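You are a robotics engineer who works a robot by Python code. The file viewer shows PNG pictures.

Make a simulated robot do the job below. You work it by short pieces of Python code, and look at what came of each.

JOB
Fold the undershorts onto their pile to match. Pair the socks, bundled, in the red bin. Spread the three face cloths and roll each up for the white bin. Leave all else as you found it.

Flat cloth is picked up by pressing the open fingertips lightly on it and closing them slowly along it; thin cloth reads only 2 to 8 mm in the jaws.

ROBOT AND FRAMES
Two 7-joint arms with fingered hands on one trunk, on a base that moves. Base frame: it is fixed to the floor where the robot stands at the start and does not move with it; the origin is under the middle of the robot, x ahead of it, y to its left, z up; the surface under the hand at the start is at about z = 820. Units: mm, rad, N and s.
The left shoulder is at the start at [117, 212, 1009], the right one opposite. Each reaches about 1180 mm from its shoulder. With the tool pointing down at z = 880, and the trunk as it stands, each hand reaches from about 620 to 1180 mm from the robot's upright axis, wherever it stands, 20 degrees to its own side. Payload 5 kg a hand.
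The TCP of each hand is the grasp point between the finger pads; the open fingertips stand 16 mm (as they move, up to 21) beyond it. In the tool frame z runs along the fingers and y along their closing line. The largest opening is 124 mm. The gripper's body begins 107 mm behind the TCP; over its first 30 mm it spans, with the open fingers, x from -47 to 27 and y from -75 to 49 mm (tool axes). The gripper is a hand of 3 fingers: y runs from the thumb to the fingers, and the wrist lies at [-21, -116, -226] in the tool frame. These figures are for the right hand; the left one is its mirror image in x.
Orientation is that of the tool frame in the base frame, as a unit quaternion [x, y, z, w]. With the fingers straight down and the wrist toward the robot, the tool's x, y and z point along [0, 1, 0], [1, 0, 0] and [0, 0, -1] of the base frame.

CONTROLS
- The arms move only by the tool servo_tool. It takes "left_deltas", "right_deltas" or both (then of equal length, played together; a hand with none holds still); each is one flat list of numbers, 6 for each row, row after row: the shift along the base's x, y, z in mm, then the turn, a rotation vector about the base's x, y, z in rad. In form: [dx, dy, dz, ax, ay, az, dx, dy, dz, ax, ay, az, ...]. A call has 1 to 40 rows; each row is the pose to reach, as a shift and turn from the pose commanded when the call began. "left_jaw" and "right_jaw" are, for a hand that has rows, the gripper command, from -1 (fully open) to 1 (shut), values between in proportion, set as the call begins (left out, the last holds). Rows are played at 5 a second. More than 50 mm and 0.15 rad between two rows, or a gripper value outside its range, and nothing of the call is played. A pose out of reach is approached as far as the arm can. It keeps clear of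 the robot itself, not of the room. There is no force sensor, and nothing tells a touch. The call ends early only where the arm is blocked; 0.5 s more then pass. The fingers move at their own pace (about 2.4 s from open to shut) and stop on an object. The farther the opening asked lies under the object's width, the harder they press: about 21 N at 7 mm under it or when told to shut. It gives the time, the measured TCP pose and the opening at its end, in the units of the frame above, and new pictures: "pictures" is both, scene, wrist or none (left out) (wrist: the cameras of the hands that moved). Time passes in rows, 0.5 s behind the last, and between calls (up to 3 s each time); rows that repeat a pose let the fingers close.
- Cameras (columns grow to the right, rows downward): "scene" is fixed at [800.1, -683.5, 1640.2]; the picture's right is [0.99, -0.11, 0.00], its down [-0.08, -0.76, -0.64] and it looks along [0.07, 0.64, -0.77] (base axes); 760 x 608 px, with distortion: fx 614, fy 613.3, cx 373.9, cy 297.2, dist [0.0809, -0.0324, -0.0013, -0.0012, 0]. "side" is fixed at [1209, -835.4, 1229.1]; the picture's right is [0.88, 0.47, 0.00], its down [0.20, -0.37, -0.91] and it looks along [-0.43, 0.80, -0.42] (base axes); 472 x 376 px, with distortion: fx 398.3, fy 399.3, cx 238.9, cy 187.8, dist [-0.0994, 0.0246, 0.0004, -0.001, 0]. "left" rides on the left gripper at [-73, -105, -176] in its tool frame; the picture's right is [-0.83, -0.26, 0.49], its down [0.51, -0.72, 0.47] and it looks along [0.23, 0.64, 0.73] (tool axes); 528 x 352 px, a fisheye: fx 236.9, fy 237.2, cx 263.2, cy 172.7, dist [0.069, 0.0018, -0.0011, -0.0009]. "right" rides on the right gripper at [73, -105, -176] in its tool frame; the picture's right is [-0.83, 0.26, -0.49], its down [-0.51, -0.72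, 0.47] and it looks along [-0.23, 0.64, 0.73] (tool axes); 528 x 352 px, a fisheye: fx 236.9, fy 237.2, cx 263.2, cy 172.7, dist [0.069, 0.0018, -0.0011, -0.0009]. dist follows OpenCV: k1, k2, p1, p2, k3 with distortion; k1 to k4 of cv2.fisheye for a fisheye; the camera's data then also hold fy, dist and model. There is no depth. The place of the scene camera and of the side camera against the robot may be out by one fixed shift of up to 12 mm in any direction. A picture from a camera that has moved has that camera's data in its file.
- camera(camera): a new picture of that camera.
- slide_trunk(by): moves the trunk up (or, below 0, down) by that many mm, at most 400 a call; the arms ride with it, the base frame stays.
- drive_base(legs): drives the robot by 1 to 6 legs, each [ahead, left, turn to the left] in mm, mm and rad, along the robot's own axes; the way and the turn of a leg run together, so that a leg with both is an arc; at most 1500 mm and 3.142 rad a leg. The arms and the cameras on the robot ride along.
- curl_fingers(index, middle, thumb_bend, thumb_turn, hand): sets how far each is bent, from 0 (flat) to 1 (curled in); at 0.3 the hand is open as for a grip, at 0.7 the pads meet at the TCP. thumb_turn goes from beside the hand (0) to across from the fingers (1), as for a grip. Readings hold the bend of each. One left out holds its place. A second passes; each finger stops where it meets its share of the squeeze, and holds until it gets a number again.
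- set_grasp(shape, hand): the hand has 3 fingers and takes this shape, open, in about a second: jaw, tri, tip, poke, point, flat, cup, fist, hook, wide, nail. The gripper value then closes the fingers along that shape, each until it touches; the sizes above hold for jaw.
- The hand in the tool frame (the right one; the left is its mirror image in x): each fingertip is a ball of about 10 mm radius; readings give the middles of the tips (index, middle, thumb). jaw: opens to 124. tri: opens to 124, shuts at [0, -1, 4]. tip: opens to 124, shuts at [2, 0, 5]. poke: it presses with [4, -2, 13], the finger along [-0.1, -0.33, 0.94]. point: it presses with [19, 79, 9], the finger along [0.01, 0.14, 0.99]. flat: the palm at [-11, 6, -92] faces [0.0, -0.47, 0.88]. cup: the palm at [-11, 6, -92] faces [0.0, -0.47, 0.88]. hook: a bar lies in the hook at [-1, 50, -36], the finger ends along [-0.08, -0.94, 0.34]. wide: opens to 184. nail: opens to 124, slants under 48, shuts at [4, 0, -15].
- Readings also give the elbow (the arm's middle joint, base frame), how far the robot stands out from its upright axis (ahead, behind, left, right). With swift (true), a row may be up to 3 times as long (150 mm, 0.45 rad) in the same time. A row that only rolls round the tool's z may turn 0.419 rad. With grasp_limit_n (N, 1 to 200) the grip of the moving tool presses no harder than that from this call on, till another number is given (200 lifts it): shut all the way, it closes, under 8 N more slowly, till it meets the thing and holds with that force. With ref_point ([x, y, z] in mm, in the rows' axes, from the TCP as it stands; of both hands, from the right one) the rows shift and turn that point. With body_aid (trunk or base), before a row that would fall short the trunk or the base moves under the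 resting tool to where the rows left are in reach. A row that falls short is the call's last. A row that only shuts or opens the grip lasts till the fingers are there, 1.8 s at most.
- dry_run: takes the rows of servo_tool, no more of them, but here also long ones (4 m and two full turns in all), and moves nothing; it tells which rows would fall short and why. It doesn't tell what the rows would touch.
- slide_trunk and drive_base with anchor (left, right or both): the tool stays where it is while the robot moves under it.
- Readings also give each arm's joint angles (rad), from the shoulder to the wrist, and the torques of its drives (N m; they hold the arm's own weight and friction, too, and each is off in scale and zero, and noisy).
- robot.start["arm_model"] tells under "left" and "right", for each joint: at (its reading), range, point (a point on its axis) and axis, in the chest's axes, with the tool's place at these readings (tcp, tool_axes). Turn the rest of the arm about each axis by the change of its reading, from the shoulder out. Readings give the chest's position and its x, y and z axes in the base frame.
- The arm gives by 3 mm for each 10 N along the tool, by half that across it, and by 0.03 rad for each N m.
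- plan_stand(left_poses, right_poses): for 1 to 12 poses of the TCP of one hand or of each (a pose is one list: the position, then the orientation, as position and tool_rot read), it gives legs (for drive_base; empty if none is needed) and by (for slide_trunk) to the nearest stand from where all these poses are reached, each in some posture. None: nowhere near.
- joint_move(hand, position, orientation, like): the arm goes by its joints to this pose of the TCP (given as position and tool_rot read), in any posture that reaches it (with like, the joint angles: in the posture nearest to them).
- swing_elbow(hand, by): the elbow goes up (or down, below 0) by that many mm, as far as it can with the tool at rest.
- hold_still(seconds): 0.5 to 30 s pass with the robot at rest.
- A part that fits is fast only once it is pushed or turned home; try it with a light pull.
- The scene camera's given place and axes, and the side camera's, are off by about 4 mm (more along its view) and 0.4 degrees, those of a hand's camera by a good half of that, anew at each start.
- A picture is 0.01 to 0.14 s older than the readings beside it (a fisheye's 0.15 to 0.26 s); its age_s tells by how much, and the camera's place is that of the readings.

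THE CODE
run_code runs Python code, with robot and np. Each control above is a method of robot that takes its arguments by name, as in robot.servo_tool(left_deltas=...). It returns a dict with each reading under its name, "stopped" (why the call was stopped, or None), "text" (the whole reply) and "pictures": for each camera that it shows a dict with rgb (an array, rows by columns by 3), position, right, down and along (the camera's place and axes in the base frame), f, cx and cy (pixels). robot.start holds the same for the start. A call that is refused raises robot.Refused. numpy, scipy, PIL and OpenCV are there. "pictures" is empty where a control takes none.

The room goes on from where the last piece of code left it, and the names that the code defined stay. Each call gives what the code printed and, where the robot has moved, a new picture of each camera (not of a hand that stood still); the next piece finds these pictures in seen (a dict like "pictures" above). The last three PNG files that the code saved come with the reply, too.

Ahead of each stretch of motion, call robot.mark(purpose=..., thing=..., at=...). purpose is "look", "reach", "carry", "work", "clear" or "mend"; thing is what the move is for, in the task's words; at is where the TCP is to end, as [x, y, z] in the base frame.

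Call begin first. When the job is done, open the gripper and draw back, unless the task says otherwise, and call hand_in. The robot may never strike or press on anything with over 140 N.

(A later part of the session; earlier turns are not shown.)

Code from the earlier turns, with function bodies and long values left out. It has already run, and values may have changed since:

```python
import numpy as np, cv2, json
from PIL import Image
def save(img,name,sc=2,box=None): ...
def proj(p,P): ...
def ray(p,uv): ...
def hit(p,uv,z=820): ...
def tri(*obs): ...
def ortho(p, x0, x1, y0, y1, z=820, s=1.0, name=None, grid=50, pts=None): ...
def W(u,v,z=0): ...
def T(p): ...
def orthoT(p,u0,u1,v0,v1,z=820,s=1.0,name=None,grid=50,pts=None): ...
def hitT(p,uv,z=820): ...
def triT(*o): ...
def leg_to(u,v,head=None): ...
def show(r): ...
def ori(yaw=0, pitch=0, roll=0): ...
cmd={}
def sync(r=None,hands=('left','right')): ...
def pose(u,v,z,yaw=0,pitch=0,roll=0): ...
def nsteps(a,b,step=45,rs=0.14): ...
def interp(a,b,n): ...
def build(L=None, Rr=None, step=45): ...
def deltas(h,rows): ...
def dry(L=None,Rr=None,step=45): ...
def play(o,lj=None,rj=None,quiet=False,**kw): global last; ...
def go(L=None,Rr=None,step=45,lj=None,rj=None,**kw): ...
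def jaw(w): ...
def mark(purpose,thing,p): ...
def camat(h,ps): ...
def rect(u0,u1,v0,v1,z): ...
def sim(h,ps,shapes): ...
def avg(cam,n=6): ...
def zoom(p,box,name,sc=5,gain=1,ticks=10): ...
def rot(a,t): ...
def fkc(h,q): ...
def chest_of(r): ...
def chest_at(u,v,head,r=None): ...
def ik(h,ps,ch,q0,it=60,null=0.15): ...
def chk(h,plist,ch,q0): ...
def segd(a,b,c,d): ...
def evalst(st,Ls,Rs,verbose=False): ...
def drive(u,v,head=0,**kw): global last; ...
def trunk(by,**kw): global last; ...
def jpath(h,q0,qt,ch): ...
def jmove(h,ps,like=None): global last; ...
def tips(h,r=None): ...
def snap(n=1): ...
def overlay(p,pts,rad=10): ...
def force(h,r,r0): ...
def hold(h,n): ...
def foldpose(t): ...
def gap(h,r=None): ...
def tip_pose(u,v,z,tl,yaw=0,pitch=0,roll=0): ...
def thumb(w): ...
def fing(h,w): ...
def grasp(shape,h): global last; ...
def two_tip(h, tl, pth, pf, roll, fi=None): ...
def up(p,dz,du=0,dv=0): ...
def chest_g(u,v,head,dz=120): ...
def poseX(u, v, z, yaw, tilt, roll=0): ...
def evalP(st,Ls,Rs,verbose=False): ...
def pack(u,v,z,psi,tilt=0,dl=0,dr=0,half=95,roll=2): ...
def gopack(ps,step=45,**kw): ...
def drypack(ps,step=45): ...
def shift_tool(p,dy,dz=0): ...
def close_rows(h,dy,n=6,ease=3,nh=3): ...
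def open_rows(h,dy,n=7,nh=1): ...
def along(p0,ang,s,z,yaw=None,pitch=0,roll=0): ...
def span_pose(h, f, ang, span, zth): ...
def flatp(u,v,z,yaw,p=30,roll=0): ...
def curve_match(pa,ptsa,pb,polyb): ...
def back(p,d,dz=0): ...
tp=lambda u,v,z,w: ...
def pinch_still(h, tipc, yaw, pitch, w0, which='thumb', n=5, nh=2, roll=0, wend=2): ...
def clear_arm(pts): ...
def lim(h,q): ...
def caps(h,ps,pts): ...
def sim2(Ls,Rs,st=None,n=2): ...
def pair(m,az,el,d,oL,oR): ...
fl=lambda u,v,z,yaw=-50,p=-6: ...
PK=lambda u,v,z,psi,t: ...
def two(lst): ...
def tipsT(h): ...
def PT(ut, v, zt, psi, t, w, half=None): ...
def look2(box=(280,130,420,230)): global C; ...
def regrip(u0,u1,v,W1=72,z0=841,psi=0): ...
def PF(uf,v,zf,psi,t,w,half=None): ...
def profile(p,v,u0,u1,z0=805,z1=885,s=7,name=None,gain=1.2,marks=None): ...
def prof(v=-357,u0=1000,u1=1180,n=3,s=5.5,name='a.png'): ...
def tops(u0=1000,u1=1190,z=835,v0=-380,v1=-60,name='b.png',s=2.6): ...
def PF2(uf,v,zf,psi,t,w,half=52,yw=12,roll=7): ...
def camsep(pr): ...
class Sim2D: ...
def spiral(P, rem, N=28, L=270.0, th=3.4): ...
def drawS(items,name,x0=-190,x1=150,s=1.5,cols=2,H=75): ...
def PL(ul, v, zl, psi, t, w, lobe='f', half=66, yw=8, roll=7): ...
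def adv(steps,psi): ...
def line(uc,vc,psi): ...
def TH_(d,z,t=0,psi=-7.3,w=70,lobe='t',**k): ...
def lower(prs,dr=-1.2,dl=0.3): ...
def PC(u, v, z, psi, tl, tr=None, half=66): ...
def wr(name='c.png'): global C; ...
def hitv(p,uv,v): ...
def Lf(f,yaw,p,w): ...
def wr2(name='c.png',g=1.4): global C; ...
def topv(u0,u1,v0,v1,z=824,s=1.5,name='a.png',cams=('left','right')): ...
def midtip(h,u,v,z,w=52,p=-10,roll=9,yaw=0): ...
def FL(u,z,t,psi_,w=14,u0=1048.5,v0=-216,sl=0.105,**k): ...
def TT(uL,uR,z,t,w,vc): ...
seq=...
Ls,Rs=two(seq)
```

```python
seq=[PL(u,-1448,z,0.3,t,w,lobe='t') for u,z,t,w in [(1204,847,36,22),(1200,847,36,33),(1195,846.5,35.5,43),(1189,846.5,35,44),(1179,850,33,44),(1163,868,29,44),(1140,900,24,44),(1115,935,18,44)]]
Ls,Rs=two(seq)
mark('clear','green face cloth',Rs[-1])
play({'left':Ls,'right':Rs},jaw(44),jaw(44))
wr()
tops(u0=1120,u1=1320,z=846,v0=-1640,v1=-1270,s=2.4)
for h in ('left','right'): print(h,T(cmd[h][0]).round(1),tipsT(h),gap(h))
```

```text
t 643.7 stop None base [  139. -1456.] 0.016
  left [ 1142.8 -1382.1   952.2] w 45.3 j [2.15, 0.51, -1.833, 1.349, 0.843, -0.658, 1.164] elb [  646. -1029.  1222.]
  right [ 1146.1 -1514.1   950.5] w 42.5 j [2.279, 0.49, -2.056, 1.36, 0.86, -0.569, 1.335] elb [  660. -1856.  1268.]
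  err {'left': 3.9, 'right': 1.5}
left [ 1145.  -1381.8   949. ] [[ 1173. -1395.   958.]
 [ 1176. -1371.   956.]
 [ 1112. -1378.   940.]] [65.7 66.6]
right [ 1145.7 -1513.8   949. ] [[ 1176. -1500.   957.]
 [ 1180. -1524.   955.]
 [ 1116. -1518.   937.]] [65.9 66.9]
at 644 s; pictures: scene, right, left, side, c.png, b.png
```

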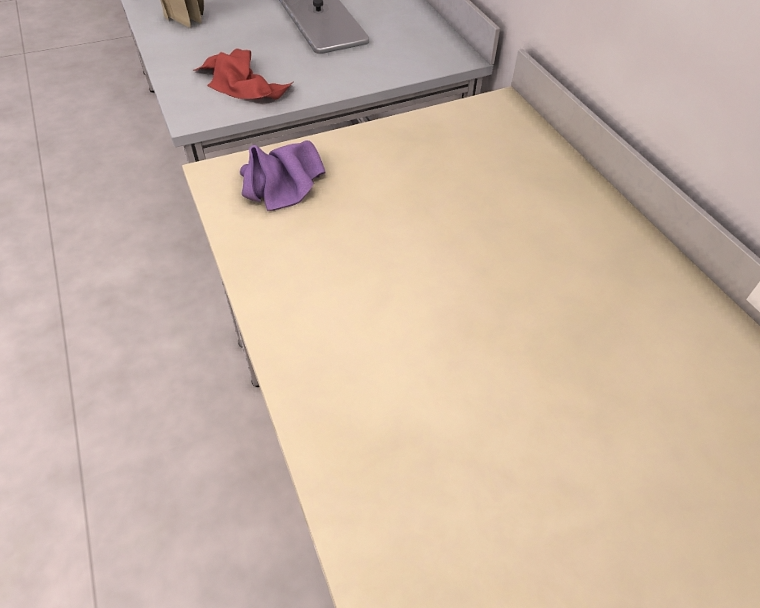

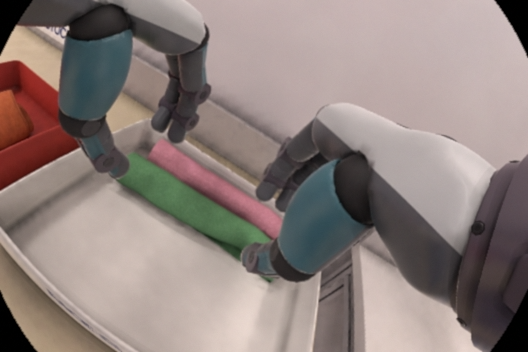

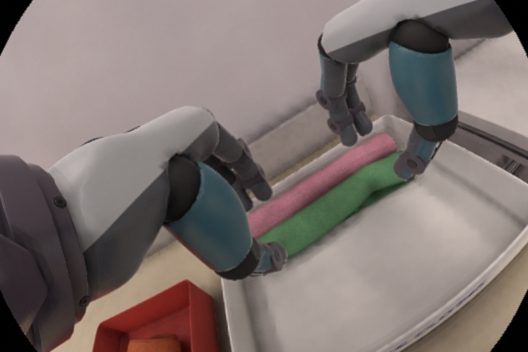

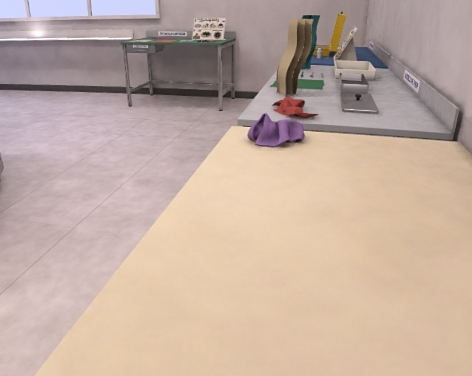

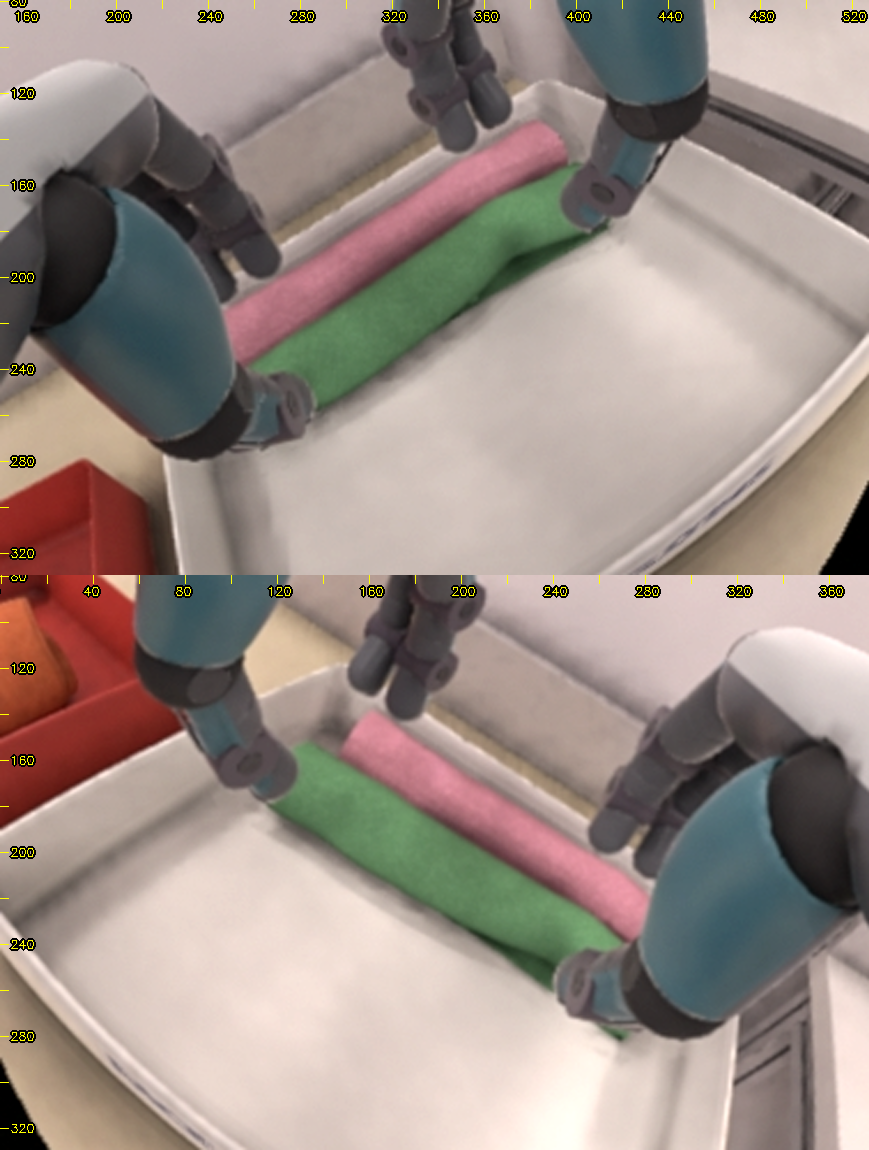

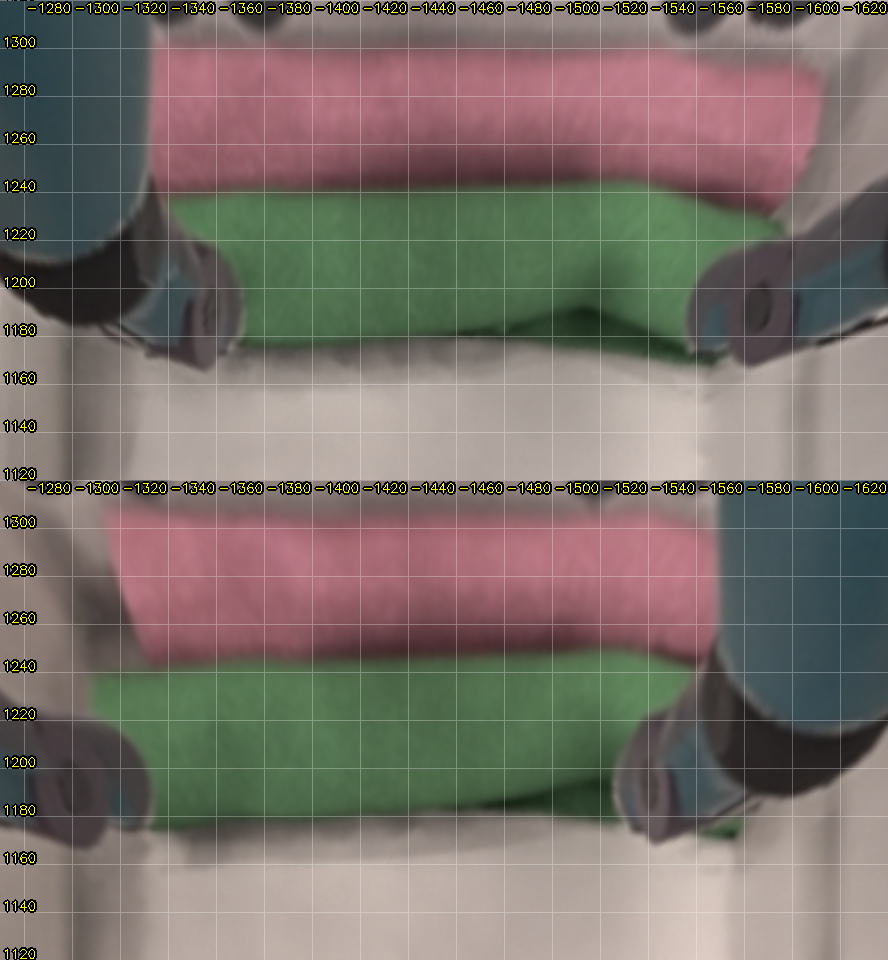

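```python
Ss=avg('scene',8); Sd=avg('side',8)
zoom(Ss,(230,130,340,220),'a.png',10,1.7,ticks=5)
zoom(Sd,(240,105,312,155),'b.png',15,1.7,ticks=5)
```

```text
at 644 s; pictures: a.png, b.png
```

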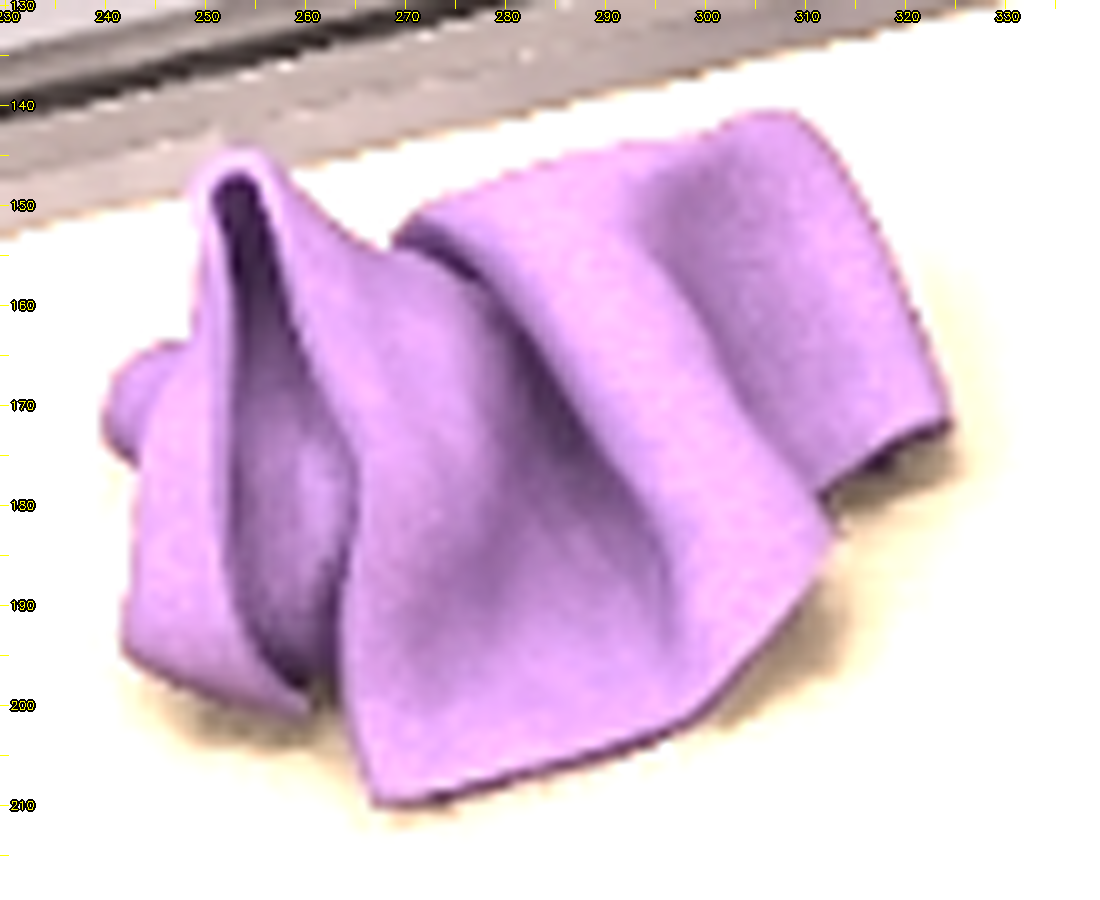

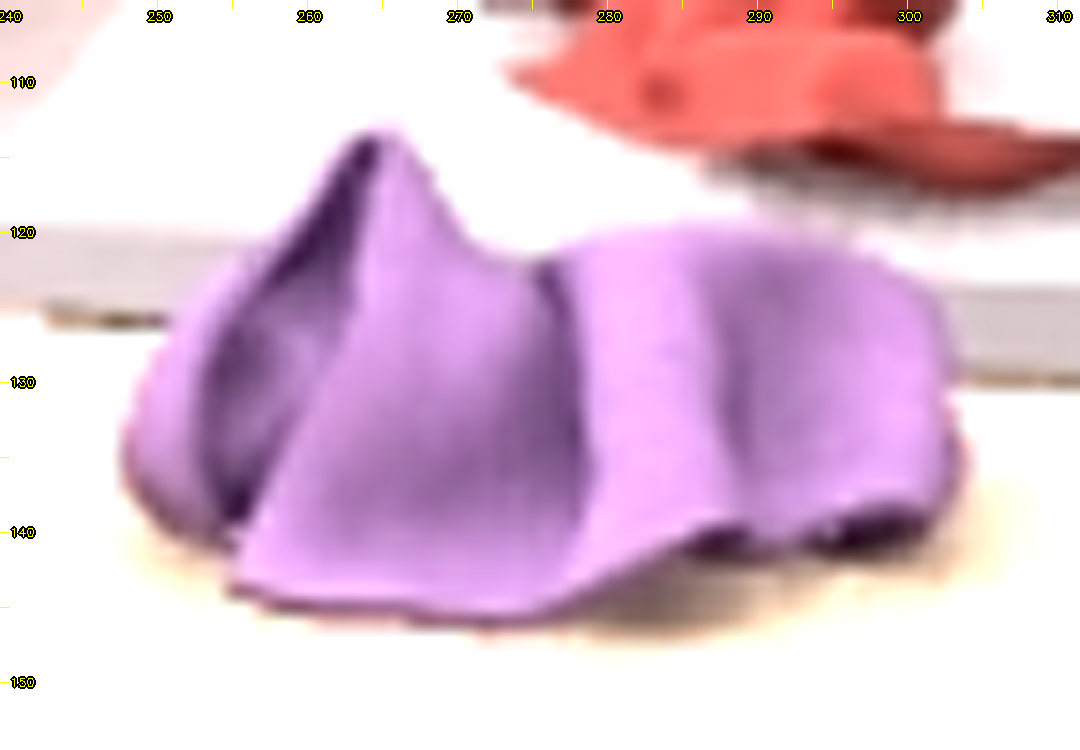

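```python
print('A',triT((Ss,(266.7,209.7)),(Sd,(254.5,143.8))), hitT(Ss,(266.7,209.7),825))
print('loop',triT((Ss,(253,145)),(Sd,(265,113))))
print('B',triT((Ss,(260,200.2)),(Sd,(255,141))), hitT(Ss,(260,200.2),828))
print('edge2 B side'); curve_match(Ss,[(257,198),(254,194),(252.5,188),(252,178),(252,165),(251,153)],Sd,[(255,141),(253.5,138),(252.5,133),(254,127),(258,122),(261,117),(264,113)])
print('edge2 A side'); curve_match(Ss,[(265,202),(263.7,192),(264.5,183),(265,176),(261,166),(258,156)],Sd,[(254.5,143.8),(257,138),(260,131),(263,126),(264,120),(265,114)])
print('edge1'); curve_match(Ss,[(280,207),(299,201),(306,192),(313,183),(311,179),(318,174),(324,172)],Sd,[(254.5,143.8),(265,145),(276,145.5),(282,142),(287,139.5),(290,141),(296,139),(301,138)])
```

```text
A (array([729.7,  33.7, 825.3]), [1.5, 1.5]) [731.1  35.3 825. ]
loop (array([745.2, 144.5, 897.1]), [1.5, 1.5])
B (array([725.8,  67.7, 823.3]), [1.6, 1.6]) [726.4  63.7 828. ]
edge2 B side
(257, 198) [720.  56. 842.] 0.0
(254, 194) [717.  64. 846.] 0.0
(252.5, 188) [718.  70. 857.] 0.2
(252, 178) [722.  83. 870.] 0.2
(252, 165) [731. 106. 882.] 0.4
(251, 153) [737. 130. 892.] 0.2
edge2 A side
(265, 202) [733.  46. 836.] 0.2
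(263.7, 192) [736.  63. 846.] 0.0
(264.5, 183) [742.  71. 861.] 0.0
(265, 176) [747.  80. 870.] 0.2
(261, 166) [747. 100. 880.] 0.2
(258, 156) [747. 115. 892.] 0.2
edge1
(280, 207) [758.  35. 823.] 0.6
(299, 201) [798.  37. 824.] 0.2
(306, 192) [816.  46. 834.] 0.0
(313, 183) [839.  70. 830.] 0.4
(311, 179) [842.  90. 825.] 0.2
(318, 174) [858.  93. 831.] 0.0
(324, 172) [870.  89. 836.] 0.2
at 644 s; pictures: none, as the robot has not moved
```

```python
for bu,bv in [(80,-80),(40,-80)]:
    print(bu,bv)
    Ls=[pose(720,80,985,10,0),pose(718,70,860,10,0),pose(670,130,900,-40,0),pose(670,130,900,-40,0),pose(720,110,1000,-55,0),pose(750,60,1110,-70,0,-5),pose(750,-80,960,-70,0,-5),pose(750,-230,850,-70,0,-5)]
    Rs=[pose(745,-130,985,45,0),pose(745,-130,985,45,0),pose(745,-60,930,45,0),pose(750,45,836,45,2),pose(860,60,1000,60,0),pose(985,60,1110,80,0,-12),pose(985,-80,960,80,0,-12),pose(985,-230,850,80,0,-12)]
    sim2(Ls,Rs,st=(bu,bv,0,190),n=3)
```

```text
80 -80
L e0 lim0.22 elb[ 464.  501. 1227.] clr325 | R e0 lim0.42 elb[ 497. -630. 1242.] clr326 | self 99 dist 211
L e0 lim0.26 elb[ 467.  492. 1125.] clr206 | R e0 lim0.42 elb[ 498. -628. 1152.] clr278 | self 124 dist 237
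L e0 lim0.23 elb[ 331.  576. 1147.] clr249 | R e0 lim0.46 elb[ 535. -573. 1102.] clr219 | self 107 dist 206
L e0 lim0.23 elb[ 328.  575. 1129.] clr244 | R e0 lim0.59 elb[ 562. -484. 1026.] clr139 | self 29 dist 133
L e0 lim0.41 elb[ 389.  548. 1138.] clr290 | R e0 lim0.77 elb[ 613. -431. 1132.] clr240 | self 57 dist 149
L e0 lim0.65 elb[ 476.  491. 1169.] clr301 | R e0 lim0.58 elb[ 636. -345. 1204.] clr312 | self 66 dist 235
L e0 lim0.62 elb[ 530.  419. 1099.] clr218 | R e0 lim0.83 elb[ 598. -460. 1105.] clr213 | self 66 dist 235
L e0 lim0.77 elb[ 575.  298. 1031.] clr141 | R e0 lim0.89 elb[ 543. -535. 1046.] clr161 | self 66 dist 235
40 -80
L e0 lim0.32 elb[ 436.  491. 1226.] clr325 | R e0 lim0.52 elb[ 470. -616. 1248.] clr328 | self 99 dist 211
L e0 lim0.35 elb[ 438.  481. 1123.] clr207 | R e0 lim0.52 elb[ 471. -614. 1151.] clr282 | self 124 dist 237
L e0 lim0.33 elb[ 316.  565. 1141.] clr248 | R e0 lim0.56 elb[ 504. -561. 1101.] clr227 | self 107 dist 206
L e0 lim0.33 elb[ 313.  563. 1121.] clr243 | R e0 lim0.69 elb[ 528. -473. 1027.] clr142 | self 29 dist 133
L e0 lim0.51 elb[ 374.  533. 1133.] clr289 | R e0 lim0.72 elb[ 579. -411. 1132.] clr242 | self 57 dist 149
L e0 lim0.65 elb[ 455.  473. 1171.] clr310 | R e0 lim0.50 elb[ 599. -306. 1214.] clr322 | self 66 dist 235
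L e0 lim0.73 elb[ 503.  402. 1100.] clr227 | R e0 lim0.75 elb[ 571. -425. 1112.] clr222 | self 66 dist 235
L e0 lim0.79 elb[ 543.  283. 1034.] clr152 | R e0 lim0.86 elb[ 526. -497. 1052.] clr163 | self 66 dist 235
at 644 s; pictures: none, as the robot has not moved
```

```python
bu,bv=139,-1456; hd=np.degrees(0.016)
def rel(du,dv,z,yaw,p=0,r=0):
    a=np.radians(hd); return pose(bu+du*np.cos(a)-dv*np.sin(a),bv+du*np.sin(a)+dv*np.cos(a),z,yaw+hd,p,r)
L1=rel(670,150,985,10); R1=rel(700,-50,985,45)
mark('clear','green face cloth',R1)
go([L1],[R1],step=45,quiet=True)
C=snap(1); Image.fromarray(np.vstack([zoom(C['left'],(100,40,528,330),None,2,1.1,ticks=20),zoom(C['right'],(0,40,428,330),None,2,1.1,ticks=20)])).save('a.png')
mark('reach','purple face cloth',W(720,70,985))
drive(50,-80,0)
C=snap(3)
Image.fromarray(np.vstack([zoom(C['left'],(120,100,440,330),None,3,1.6,ticks=10),zoom(C['right'],(90,80,410,310),None,3,1.6,ticks=10)])).save('c.png')
```

```text
t 658.9 stop None base [ 50. -92.] -0.001
  left [720.1  59.3 987.1] w 45.3 j [2.374, 0.885, -1.866, 2.218, 1.012, -1.382, 1.593] elb [ 450.  469. 1282.]
  right [ 751.  -141.8  985.7] w 42.5 j [2.532, 0.752, -2.094, 2.004, 1.442, -0.667, 0.557] elb [ 475. -607. 1343.]
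at 659 s; pictures: scene, right, left, side, a.png, c.png
```

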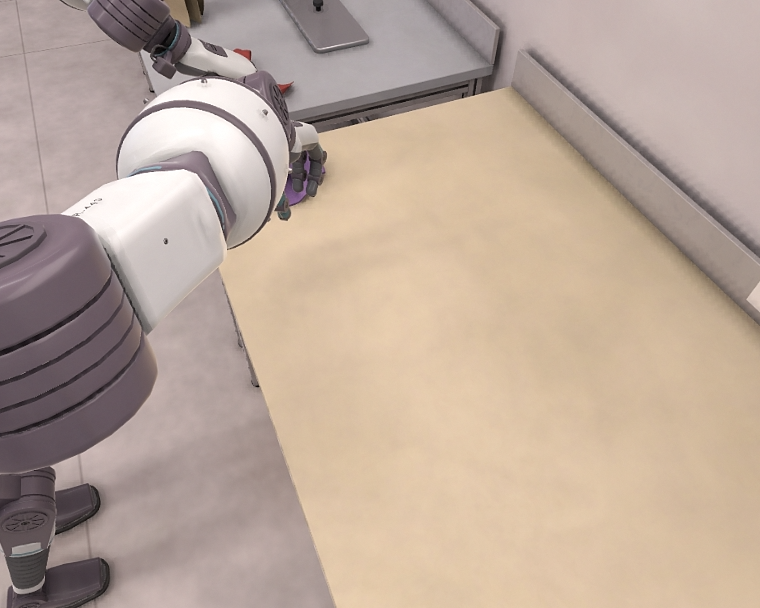

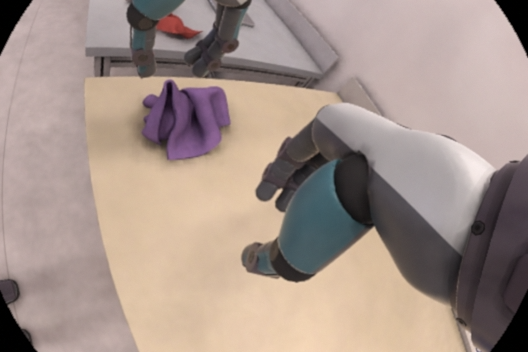

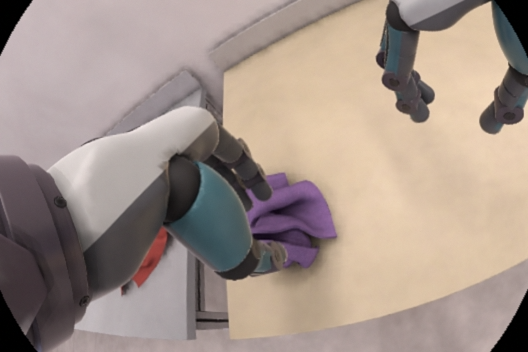

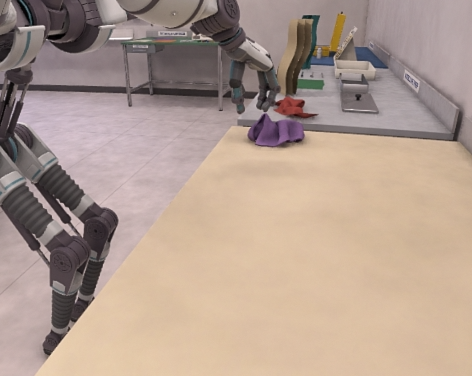

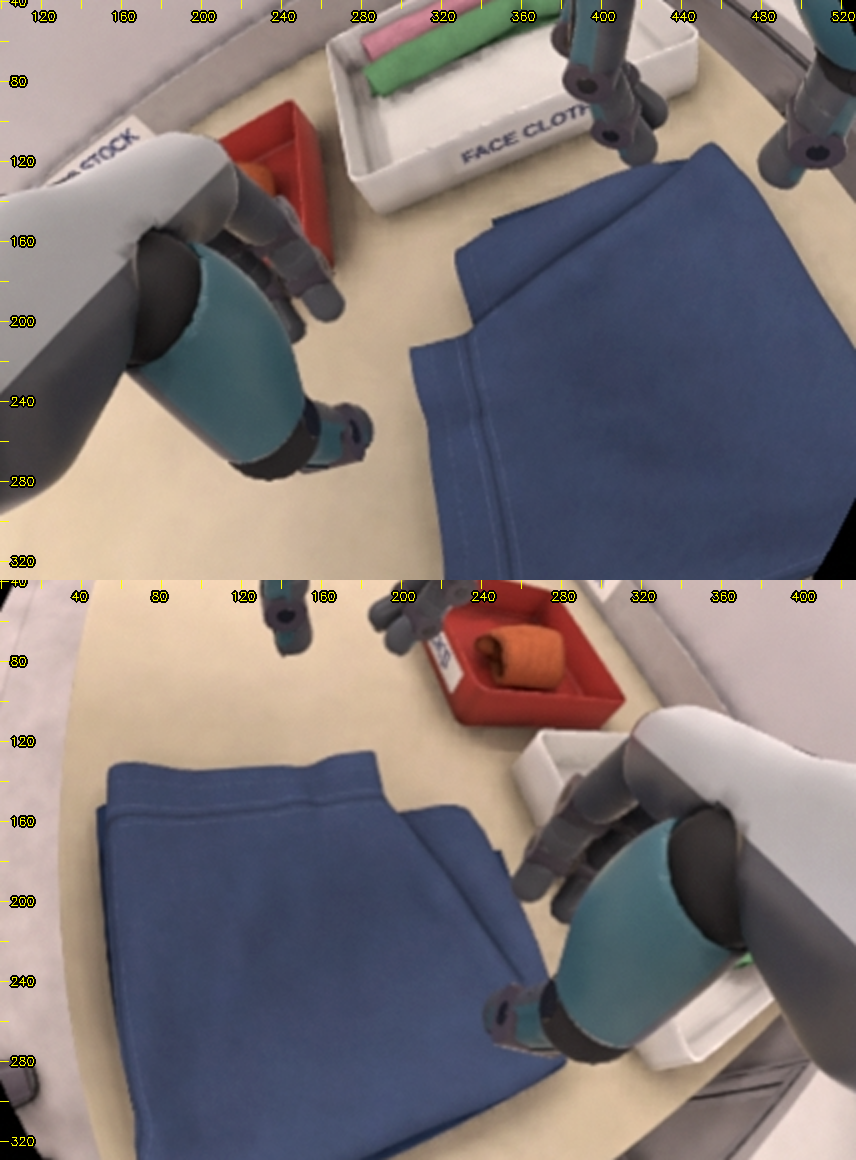

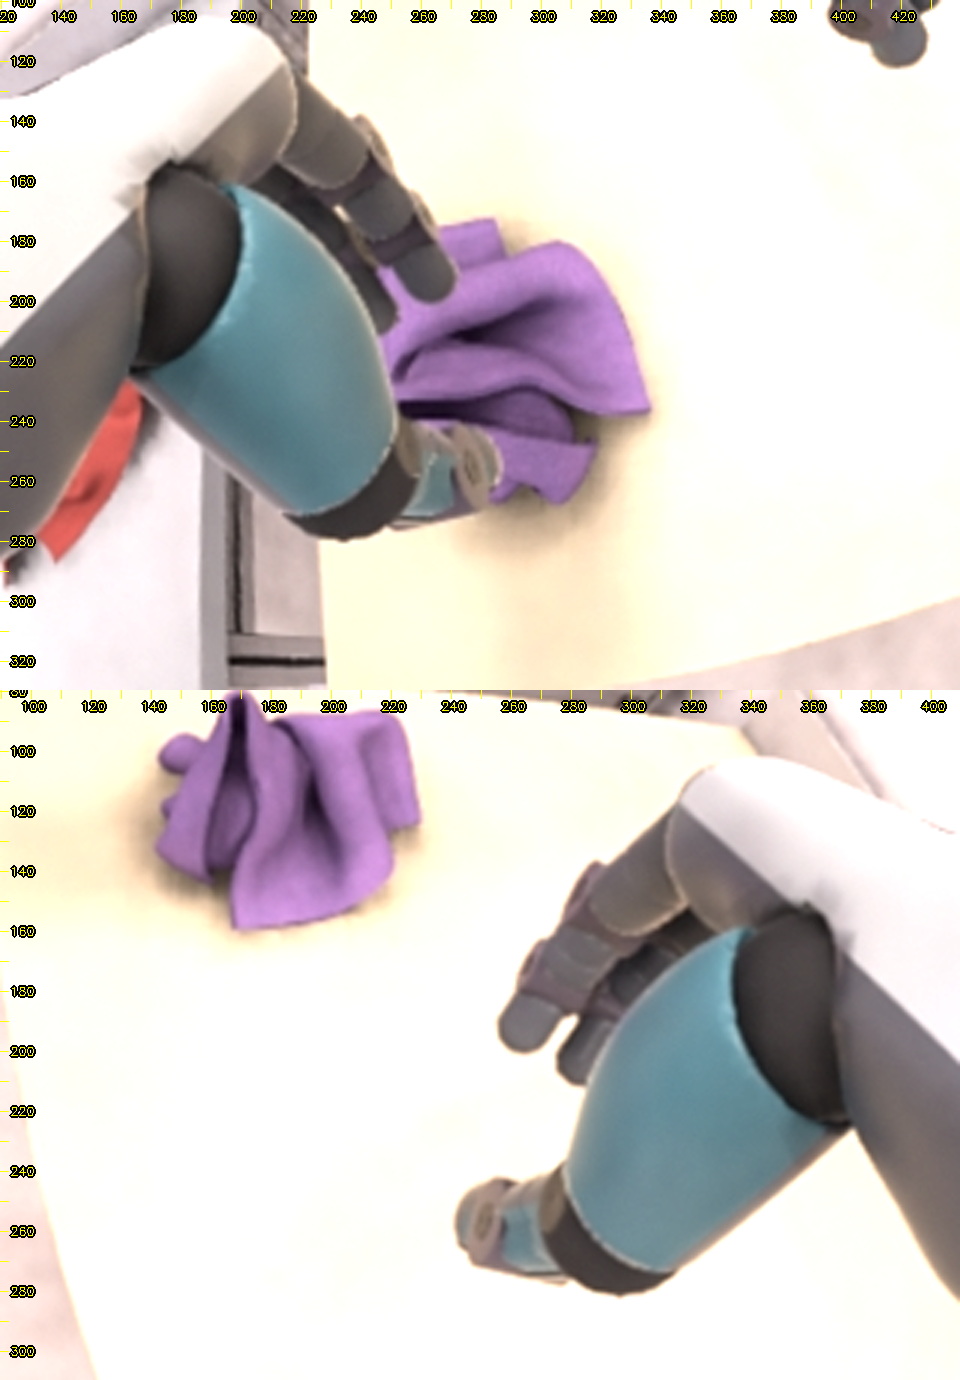

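```python
Cl=avg('left',8); Cr=avg('right',8)
zoom(Cl,(245,165,345,280),'a.png',9,1.6,ticks=5)
zoom(Cr,(135,72,235,167),'b.png',10,1.6,ticks=5)
print(T(Cl['position']).round(0),T(Cr['position']).round(0))
```

```text
[ 627.  -30. 1162.] [ 625. -163. 1163.]
at 659 s; pictures: a.png, b.png
```

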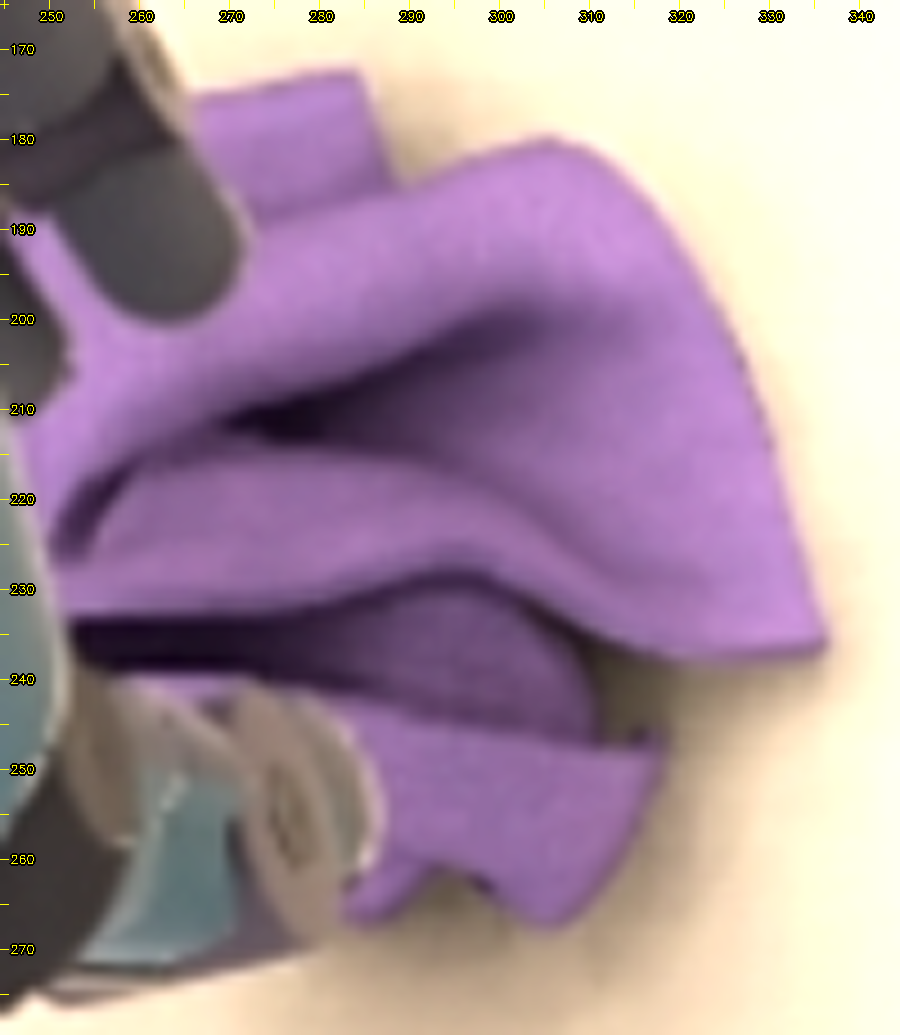

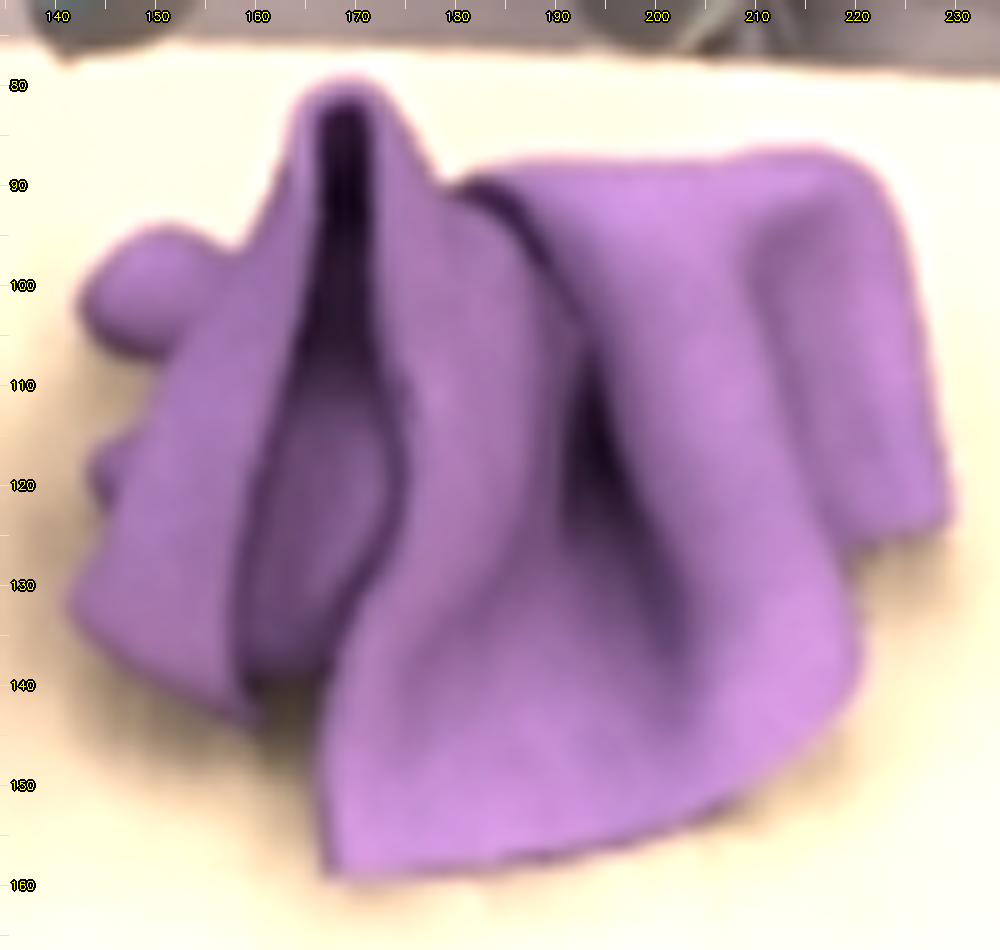

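```python
print('A',triT((Cl,(336,236)),(Cr,(166.7,159))), triT((Cl,(336,236)),(Cr,(166.7,159)),(Sd,(254.5,143.8)),(Ss,(266.7,209.7))))
print('B',triT((Cl,(318.5,246.5)),(Cr,(160,143.5))), triT((Cl,(318.5,246.5)),(Sd,(255,141))), triT((Cr,(160,143.5)),(Ss,(260,200.2))))
print('bulge',triT((Cl,(305,267)),(Cr,(141.5,132))))
print('edge2 B'); curve_match(Cl,[(312,247.5),(305,246.5),(297,245),(288,243),(275,240.5),(262,239.5)],Cr,[(160,143.5),(157.5,137),(157.5,128),(160,116),(163.5,104),(165,92),(166,83)])
print('edge2 A'); curve_match(Cl,[(320,237.5),(310,234),(302,229.5),(295,227.5),(285,230),(275,232),(260,232)],Cr,[(166.7,159),(166.5,145),(169,134),(174,125),(175,116),(172.5,105),(172,92),(171,83)])
print('edge3'); curve_match(Cl,[(316,254),(311,263),(305,267),(299,264),(293,260),(286,267)],Cr,[(160,143.5),(152,140),(145,136),(141.5,132),(146,123),(143,118)])
print('inner'); curve_match(Cl,[(310,244),(308,237),(303,231)],Cr,[(159,138.5),(166,138),(169,132)])
```

```text
A (array([734.6,  24.6, 829. ]), [1.0, 1.0]) (array([731.9,  24.2, 830.9]), [3.0, 1.4, 3.5, 3.8])
B (array([727.9,  52.5, 833.2]), [0.5, 0.5]) (array([727.9,  53.5, 827.6]), [1.2, 1.2]) (array([724. ,  44.5, 844.9]), [0.8, 0.8])
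bulge (array([702.6,  78.2, 834.8]), [0.5, 0.5])
edge2 B
(312, 247.5) [721.  55. 859.] 0.0
(305, 246.5) [721.  60. 873.] 0.0
(297, 245) [724.  68. 880.] 0.0
(288, 243) [728.  78. 886.] 0.0
(275, 240.5) [732.  91. 896.] 0.0
(262, 239.5) [736. 106. 903.] 0.2
edge2 A
(320, 237.5) [737.  45. 842.] 0.0
(310, 234) [740.  54. 859.] 0.2
(302, 229.5) [747.  61. 867.] 0.0
(295, 227.5) [747.  65. 882.] 0.0
(285, 230) [760.  91. 855.] 0.0
(275, 232) [751.  96. 880.] 0.0
(260, 232) [744. 104. 910.] 0.0
edge3
(316, 254) [716.  57. 838.] 0.0
(311, 263) [697.  57. 872.] 0.0
(305, 267) [705.  80. 829.] 0.0
(299, 264) [707.  83. 845.] 0.0
(293, 260) [751. 140. 715.] 0.2
(286, 267) [722. 126. 790.] 0.0
inner
(310, 244) [736.  65. 829.] 0.2
(308, 237) [742.  62. 844.] 0.0
(303, 231) [749.  66. 846.] 7.8
at 659 s; pictures: none, as the robot has not moved
```

```python
import linecache
fn=close_rows.__code__.co_filename; print(fn, TT.__code__.co_filename)
ks=[k for k in linecache.cache if k[:5]==fn[:5]]
print(len(ks))
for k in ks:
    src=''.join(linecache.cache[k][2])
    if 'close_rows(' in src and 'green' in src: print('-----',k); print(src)
```

```text
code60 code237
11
at 659 s; pictures: none, as the robot has not moved
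```

```python
gA=tip_pose(744,35,832,thumb(32),15,2)
Rs=[pose(755,-60,950,32,1),up(gA,45,0,-14),up(gA,12,0,-2)]
Ls=[pose(705,150,995,-10),pose(685,235,990,-30),pose(680,245,985,-35)]
sim2(Ls+[Ls[-1]],Rs+[gA],n=3)
print(T(gA[0]).round(1),[T(gA[0]+gA[1].apply(x)).round(1) for x in ([9,26.5,4],[-16,26.5,5])])
```

```text
L e0 lim0.28 elb[ 341.  552. 1182.] clr326 | R e0 lim0.51 elb[ 530. -563. 1148.] clr261 | self 119 dist 221
L e0 lim0.37 elb[ 249.  585. 1176.] clr326 | R e0 lim0.64 elb[ 571. -459. 1095.] clr199 | self 121 dist 249
L e0 lim0.39 elb[ 240.  587. 1171.] clr321 | R e0 lim0.66 elb[ 570. -447. 1074.] clr172 | self 112 dist 262
L e0 lim0.39 elb[ 240.  587. 1166.] clr320 | R e0 lim0.66 elb[ 567. -444. 1061.] clr160 | self 111 dist 267
[770.4  42.1 837. ] [array([793.8,  57.7, 833.9]), array([800.3,  33.5, 832.9])]
at 659 s; pictures: none, as the robot has not moved
```

```python
mark('reach','purple face cloth',gA)
go(Ls,Rs,step=[45,40,22],rj=jaw(32))
Cr=avg('right',4); Cl=avg('left',4)
Image.fromarray(np.vstack([zoom(Cr,(150,130,350,300),None,5,1.6,ticks=10)])).save('a.png')
zoom(Cl,(220,60,440,260),'b.png',4,1.5)
zoom(avg('side',4),(235,95,315,160),'c.png',12,1.5,ticks=5)
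print(tipsT('right'))
```

```text
t 661.5 stop None base [ 50. -92.] -0.001
  left [679.9 245.4 984.3] w 45.3 j [2.419, 1.41, -1.918, 2.131, 1.52, -0.88, 0.133] elb [ 237.  589. 1230.]
  right [771.3  40.  848.5] w 31.9 j [2.231, 0.297, -2.025, 1.836, 0.838, -1.035, 1.606] elb [ 592. -411. 1252.]
  err {'left': 0.8, 'right': 1.0}
[[794.  54. 844.]
 [800.  32. 844.]
 [746.  33. 845.]]
at 662 s; pictures: scene, right, left, side, a.png, b.png, c.png
```

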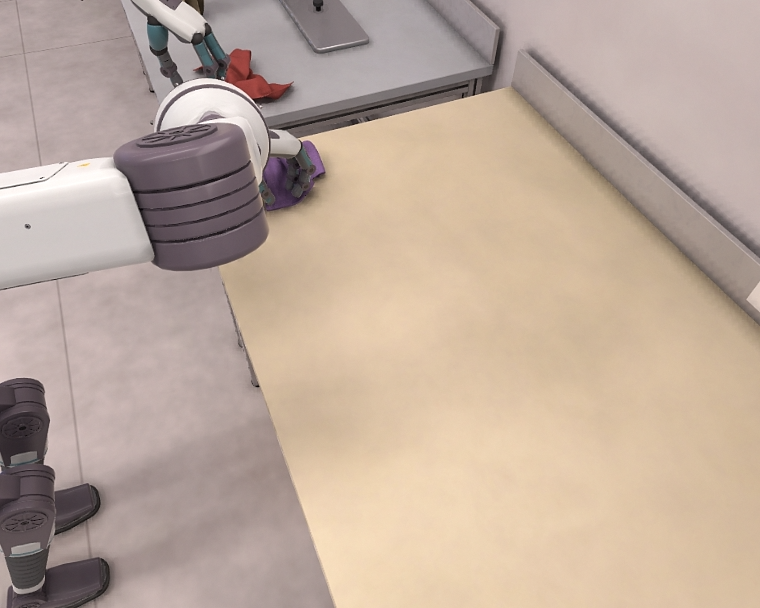

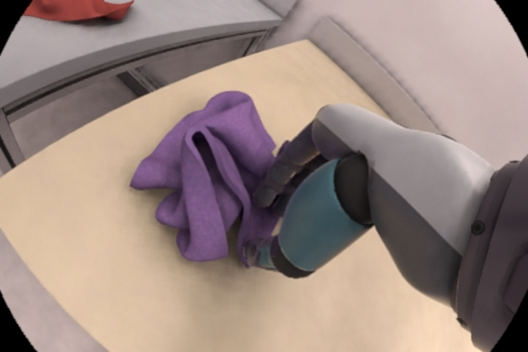

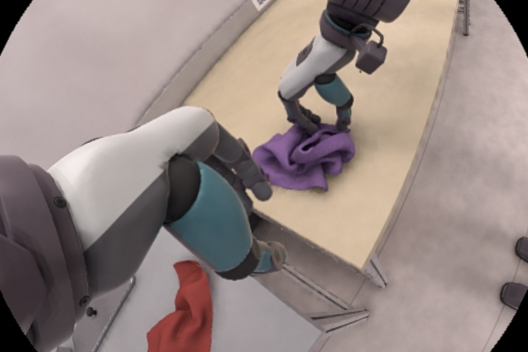

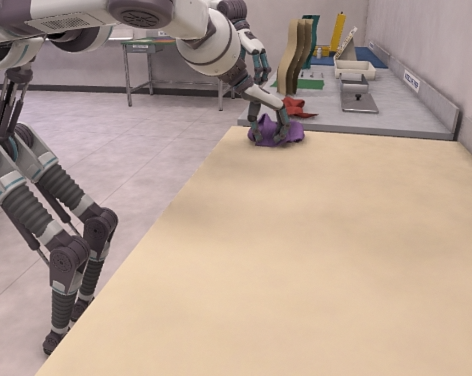

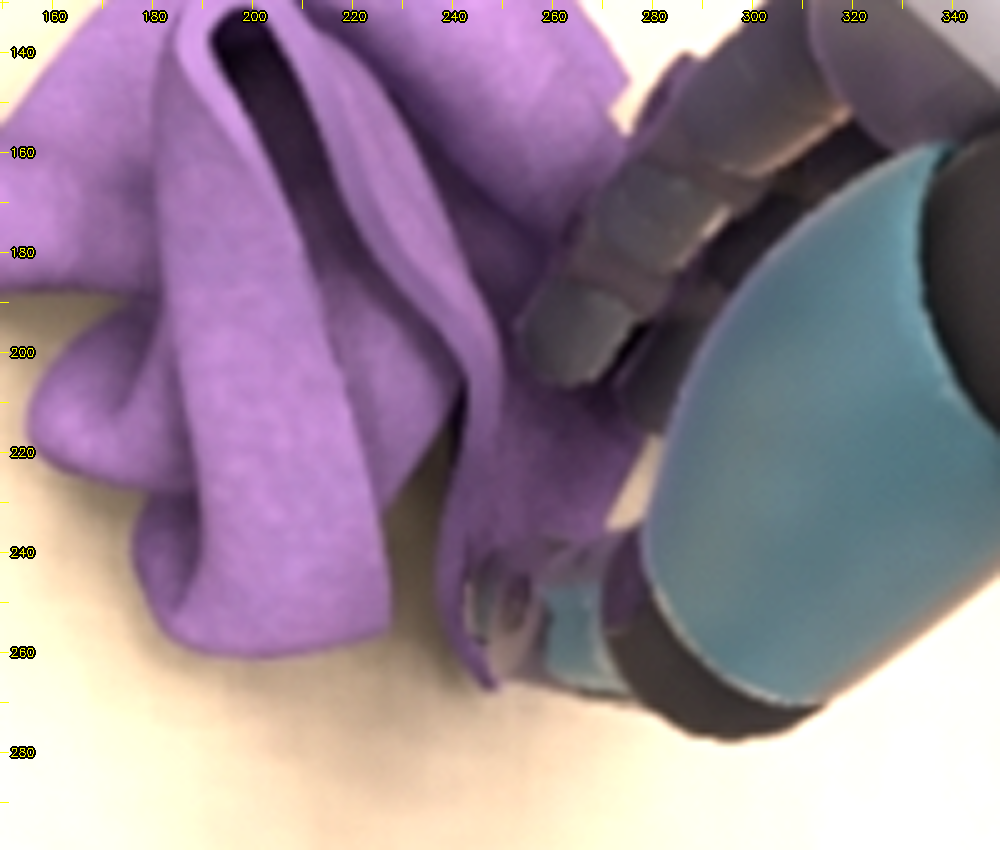

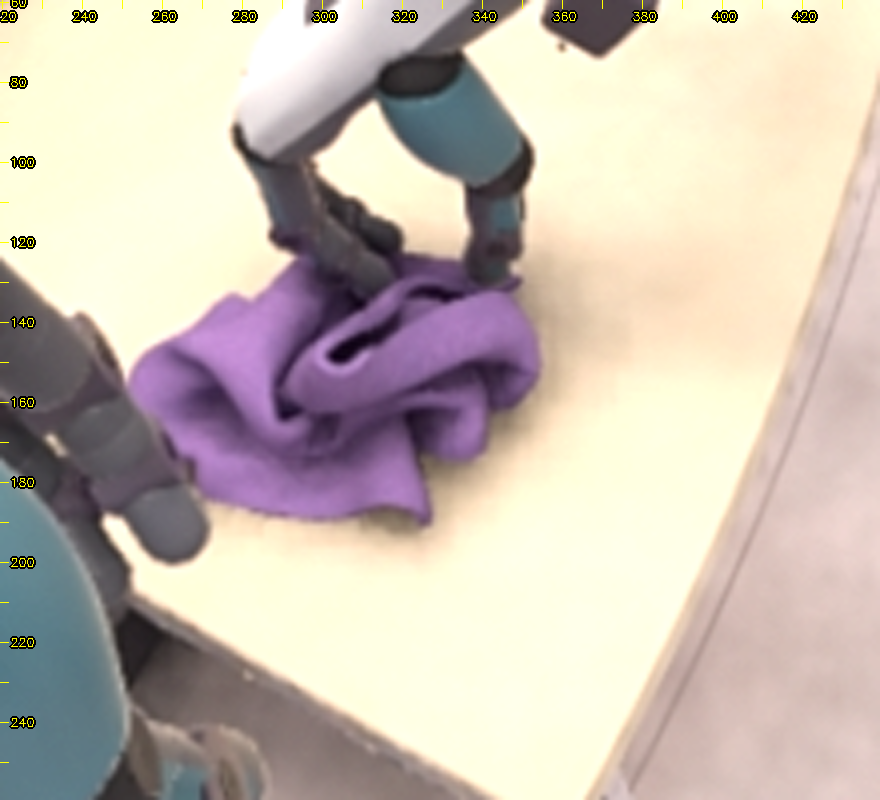

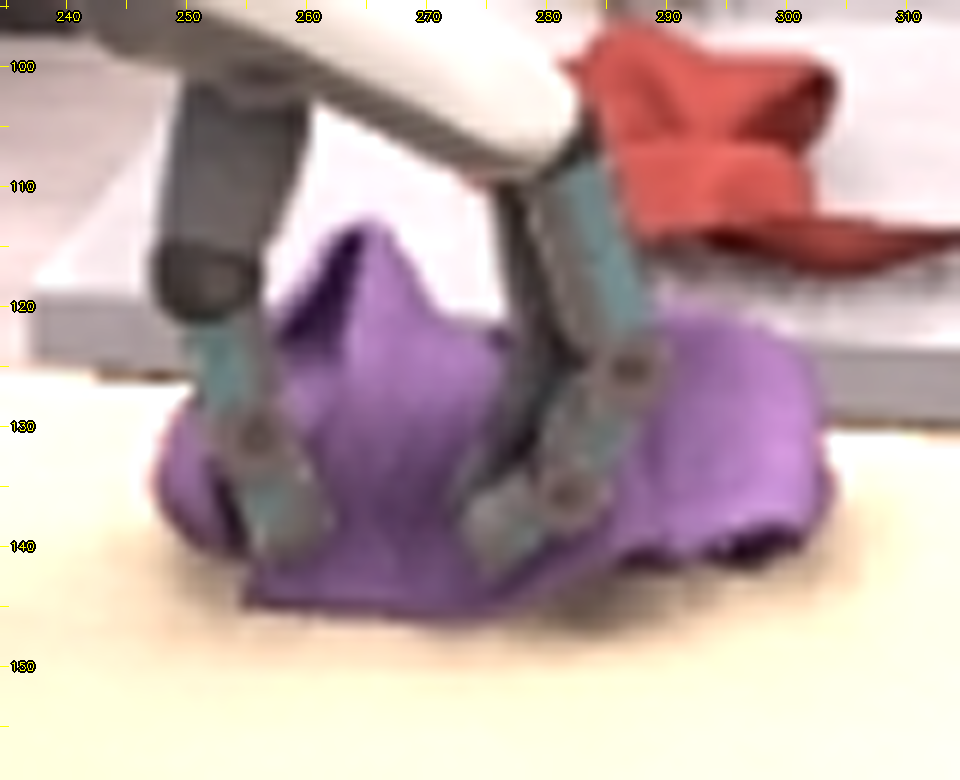

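```python
gA=tip_pose(743,38,832,thumb(32),15,1.5)
play({'right':[up(gA,5),gA]},quiet=True)
play({'right':close_rows('right',0,n=4,ease=2,nh=2)},rj=1,grasp_limit_n=14,quiet=True)
print(gap('right'),tipsT('right'))
mark('work','purple face cloth',W(800,20,900))
p=cmd['right']
play({'right':[up(p,8),up(p,24,3,-3)]})
print(gap('right'))
Cr=avg('right',4)
zoom(Cr,(130,110,350,300),'a.png',4.5,1.6)
zoom(avg('side',4),(235,95,315,160),'c.png',12,1.5,ticks=5)
```

```text
[23.6 26.1] [[775.  56. 835.]
 [781.  32. 834.]
 [756.  41. 834.]]
t 665.1 stop None base [ 50. -92.] -0.001
  left [678.3 244.6 983.9] w 45.3 j [2.426, 1.412, -1.913, 2.131, 1.524, -0.885, 0.133] elb [ 237.  590. 1227.]
  right [772.8  43.1 861.2] w 0.0 j [2.265, 0.291, -2.025, 1.838, 0.873, -1.031, 1.599] elb [ 592. -408. 1265.]
  err {'right': 1.9}
[21.  23.4]
at 665 s; pictures: scene, right, side, a.png, c.png
```

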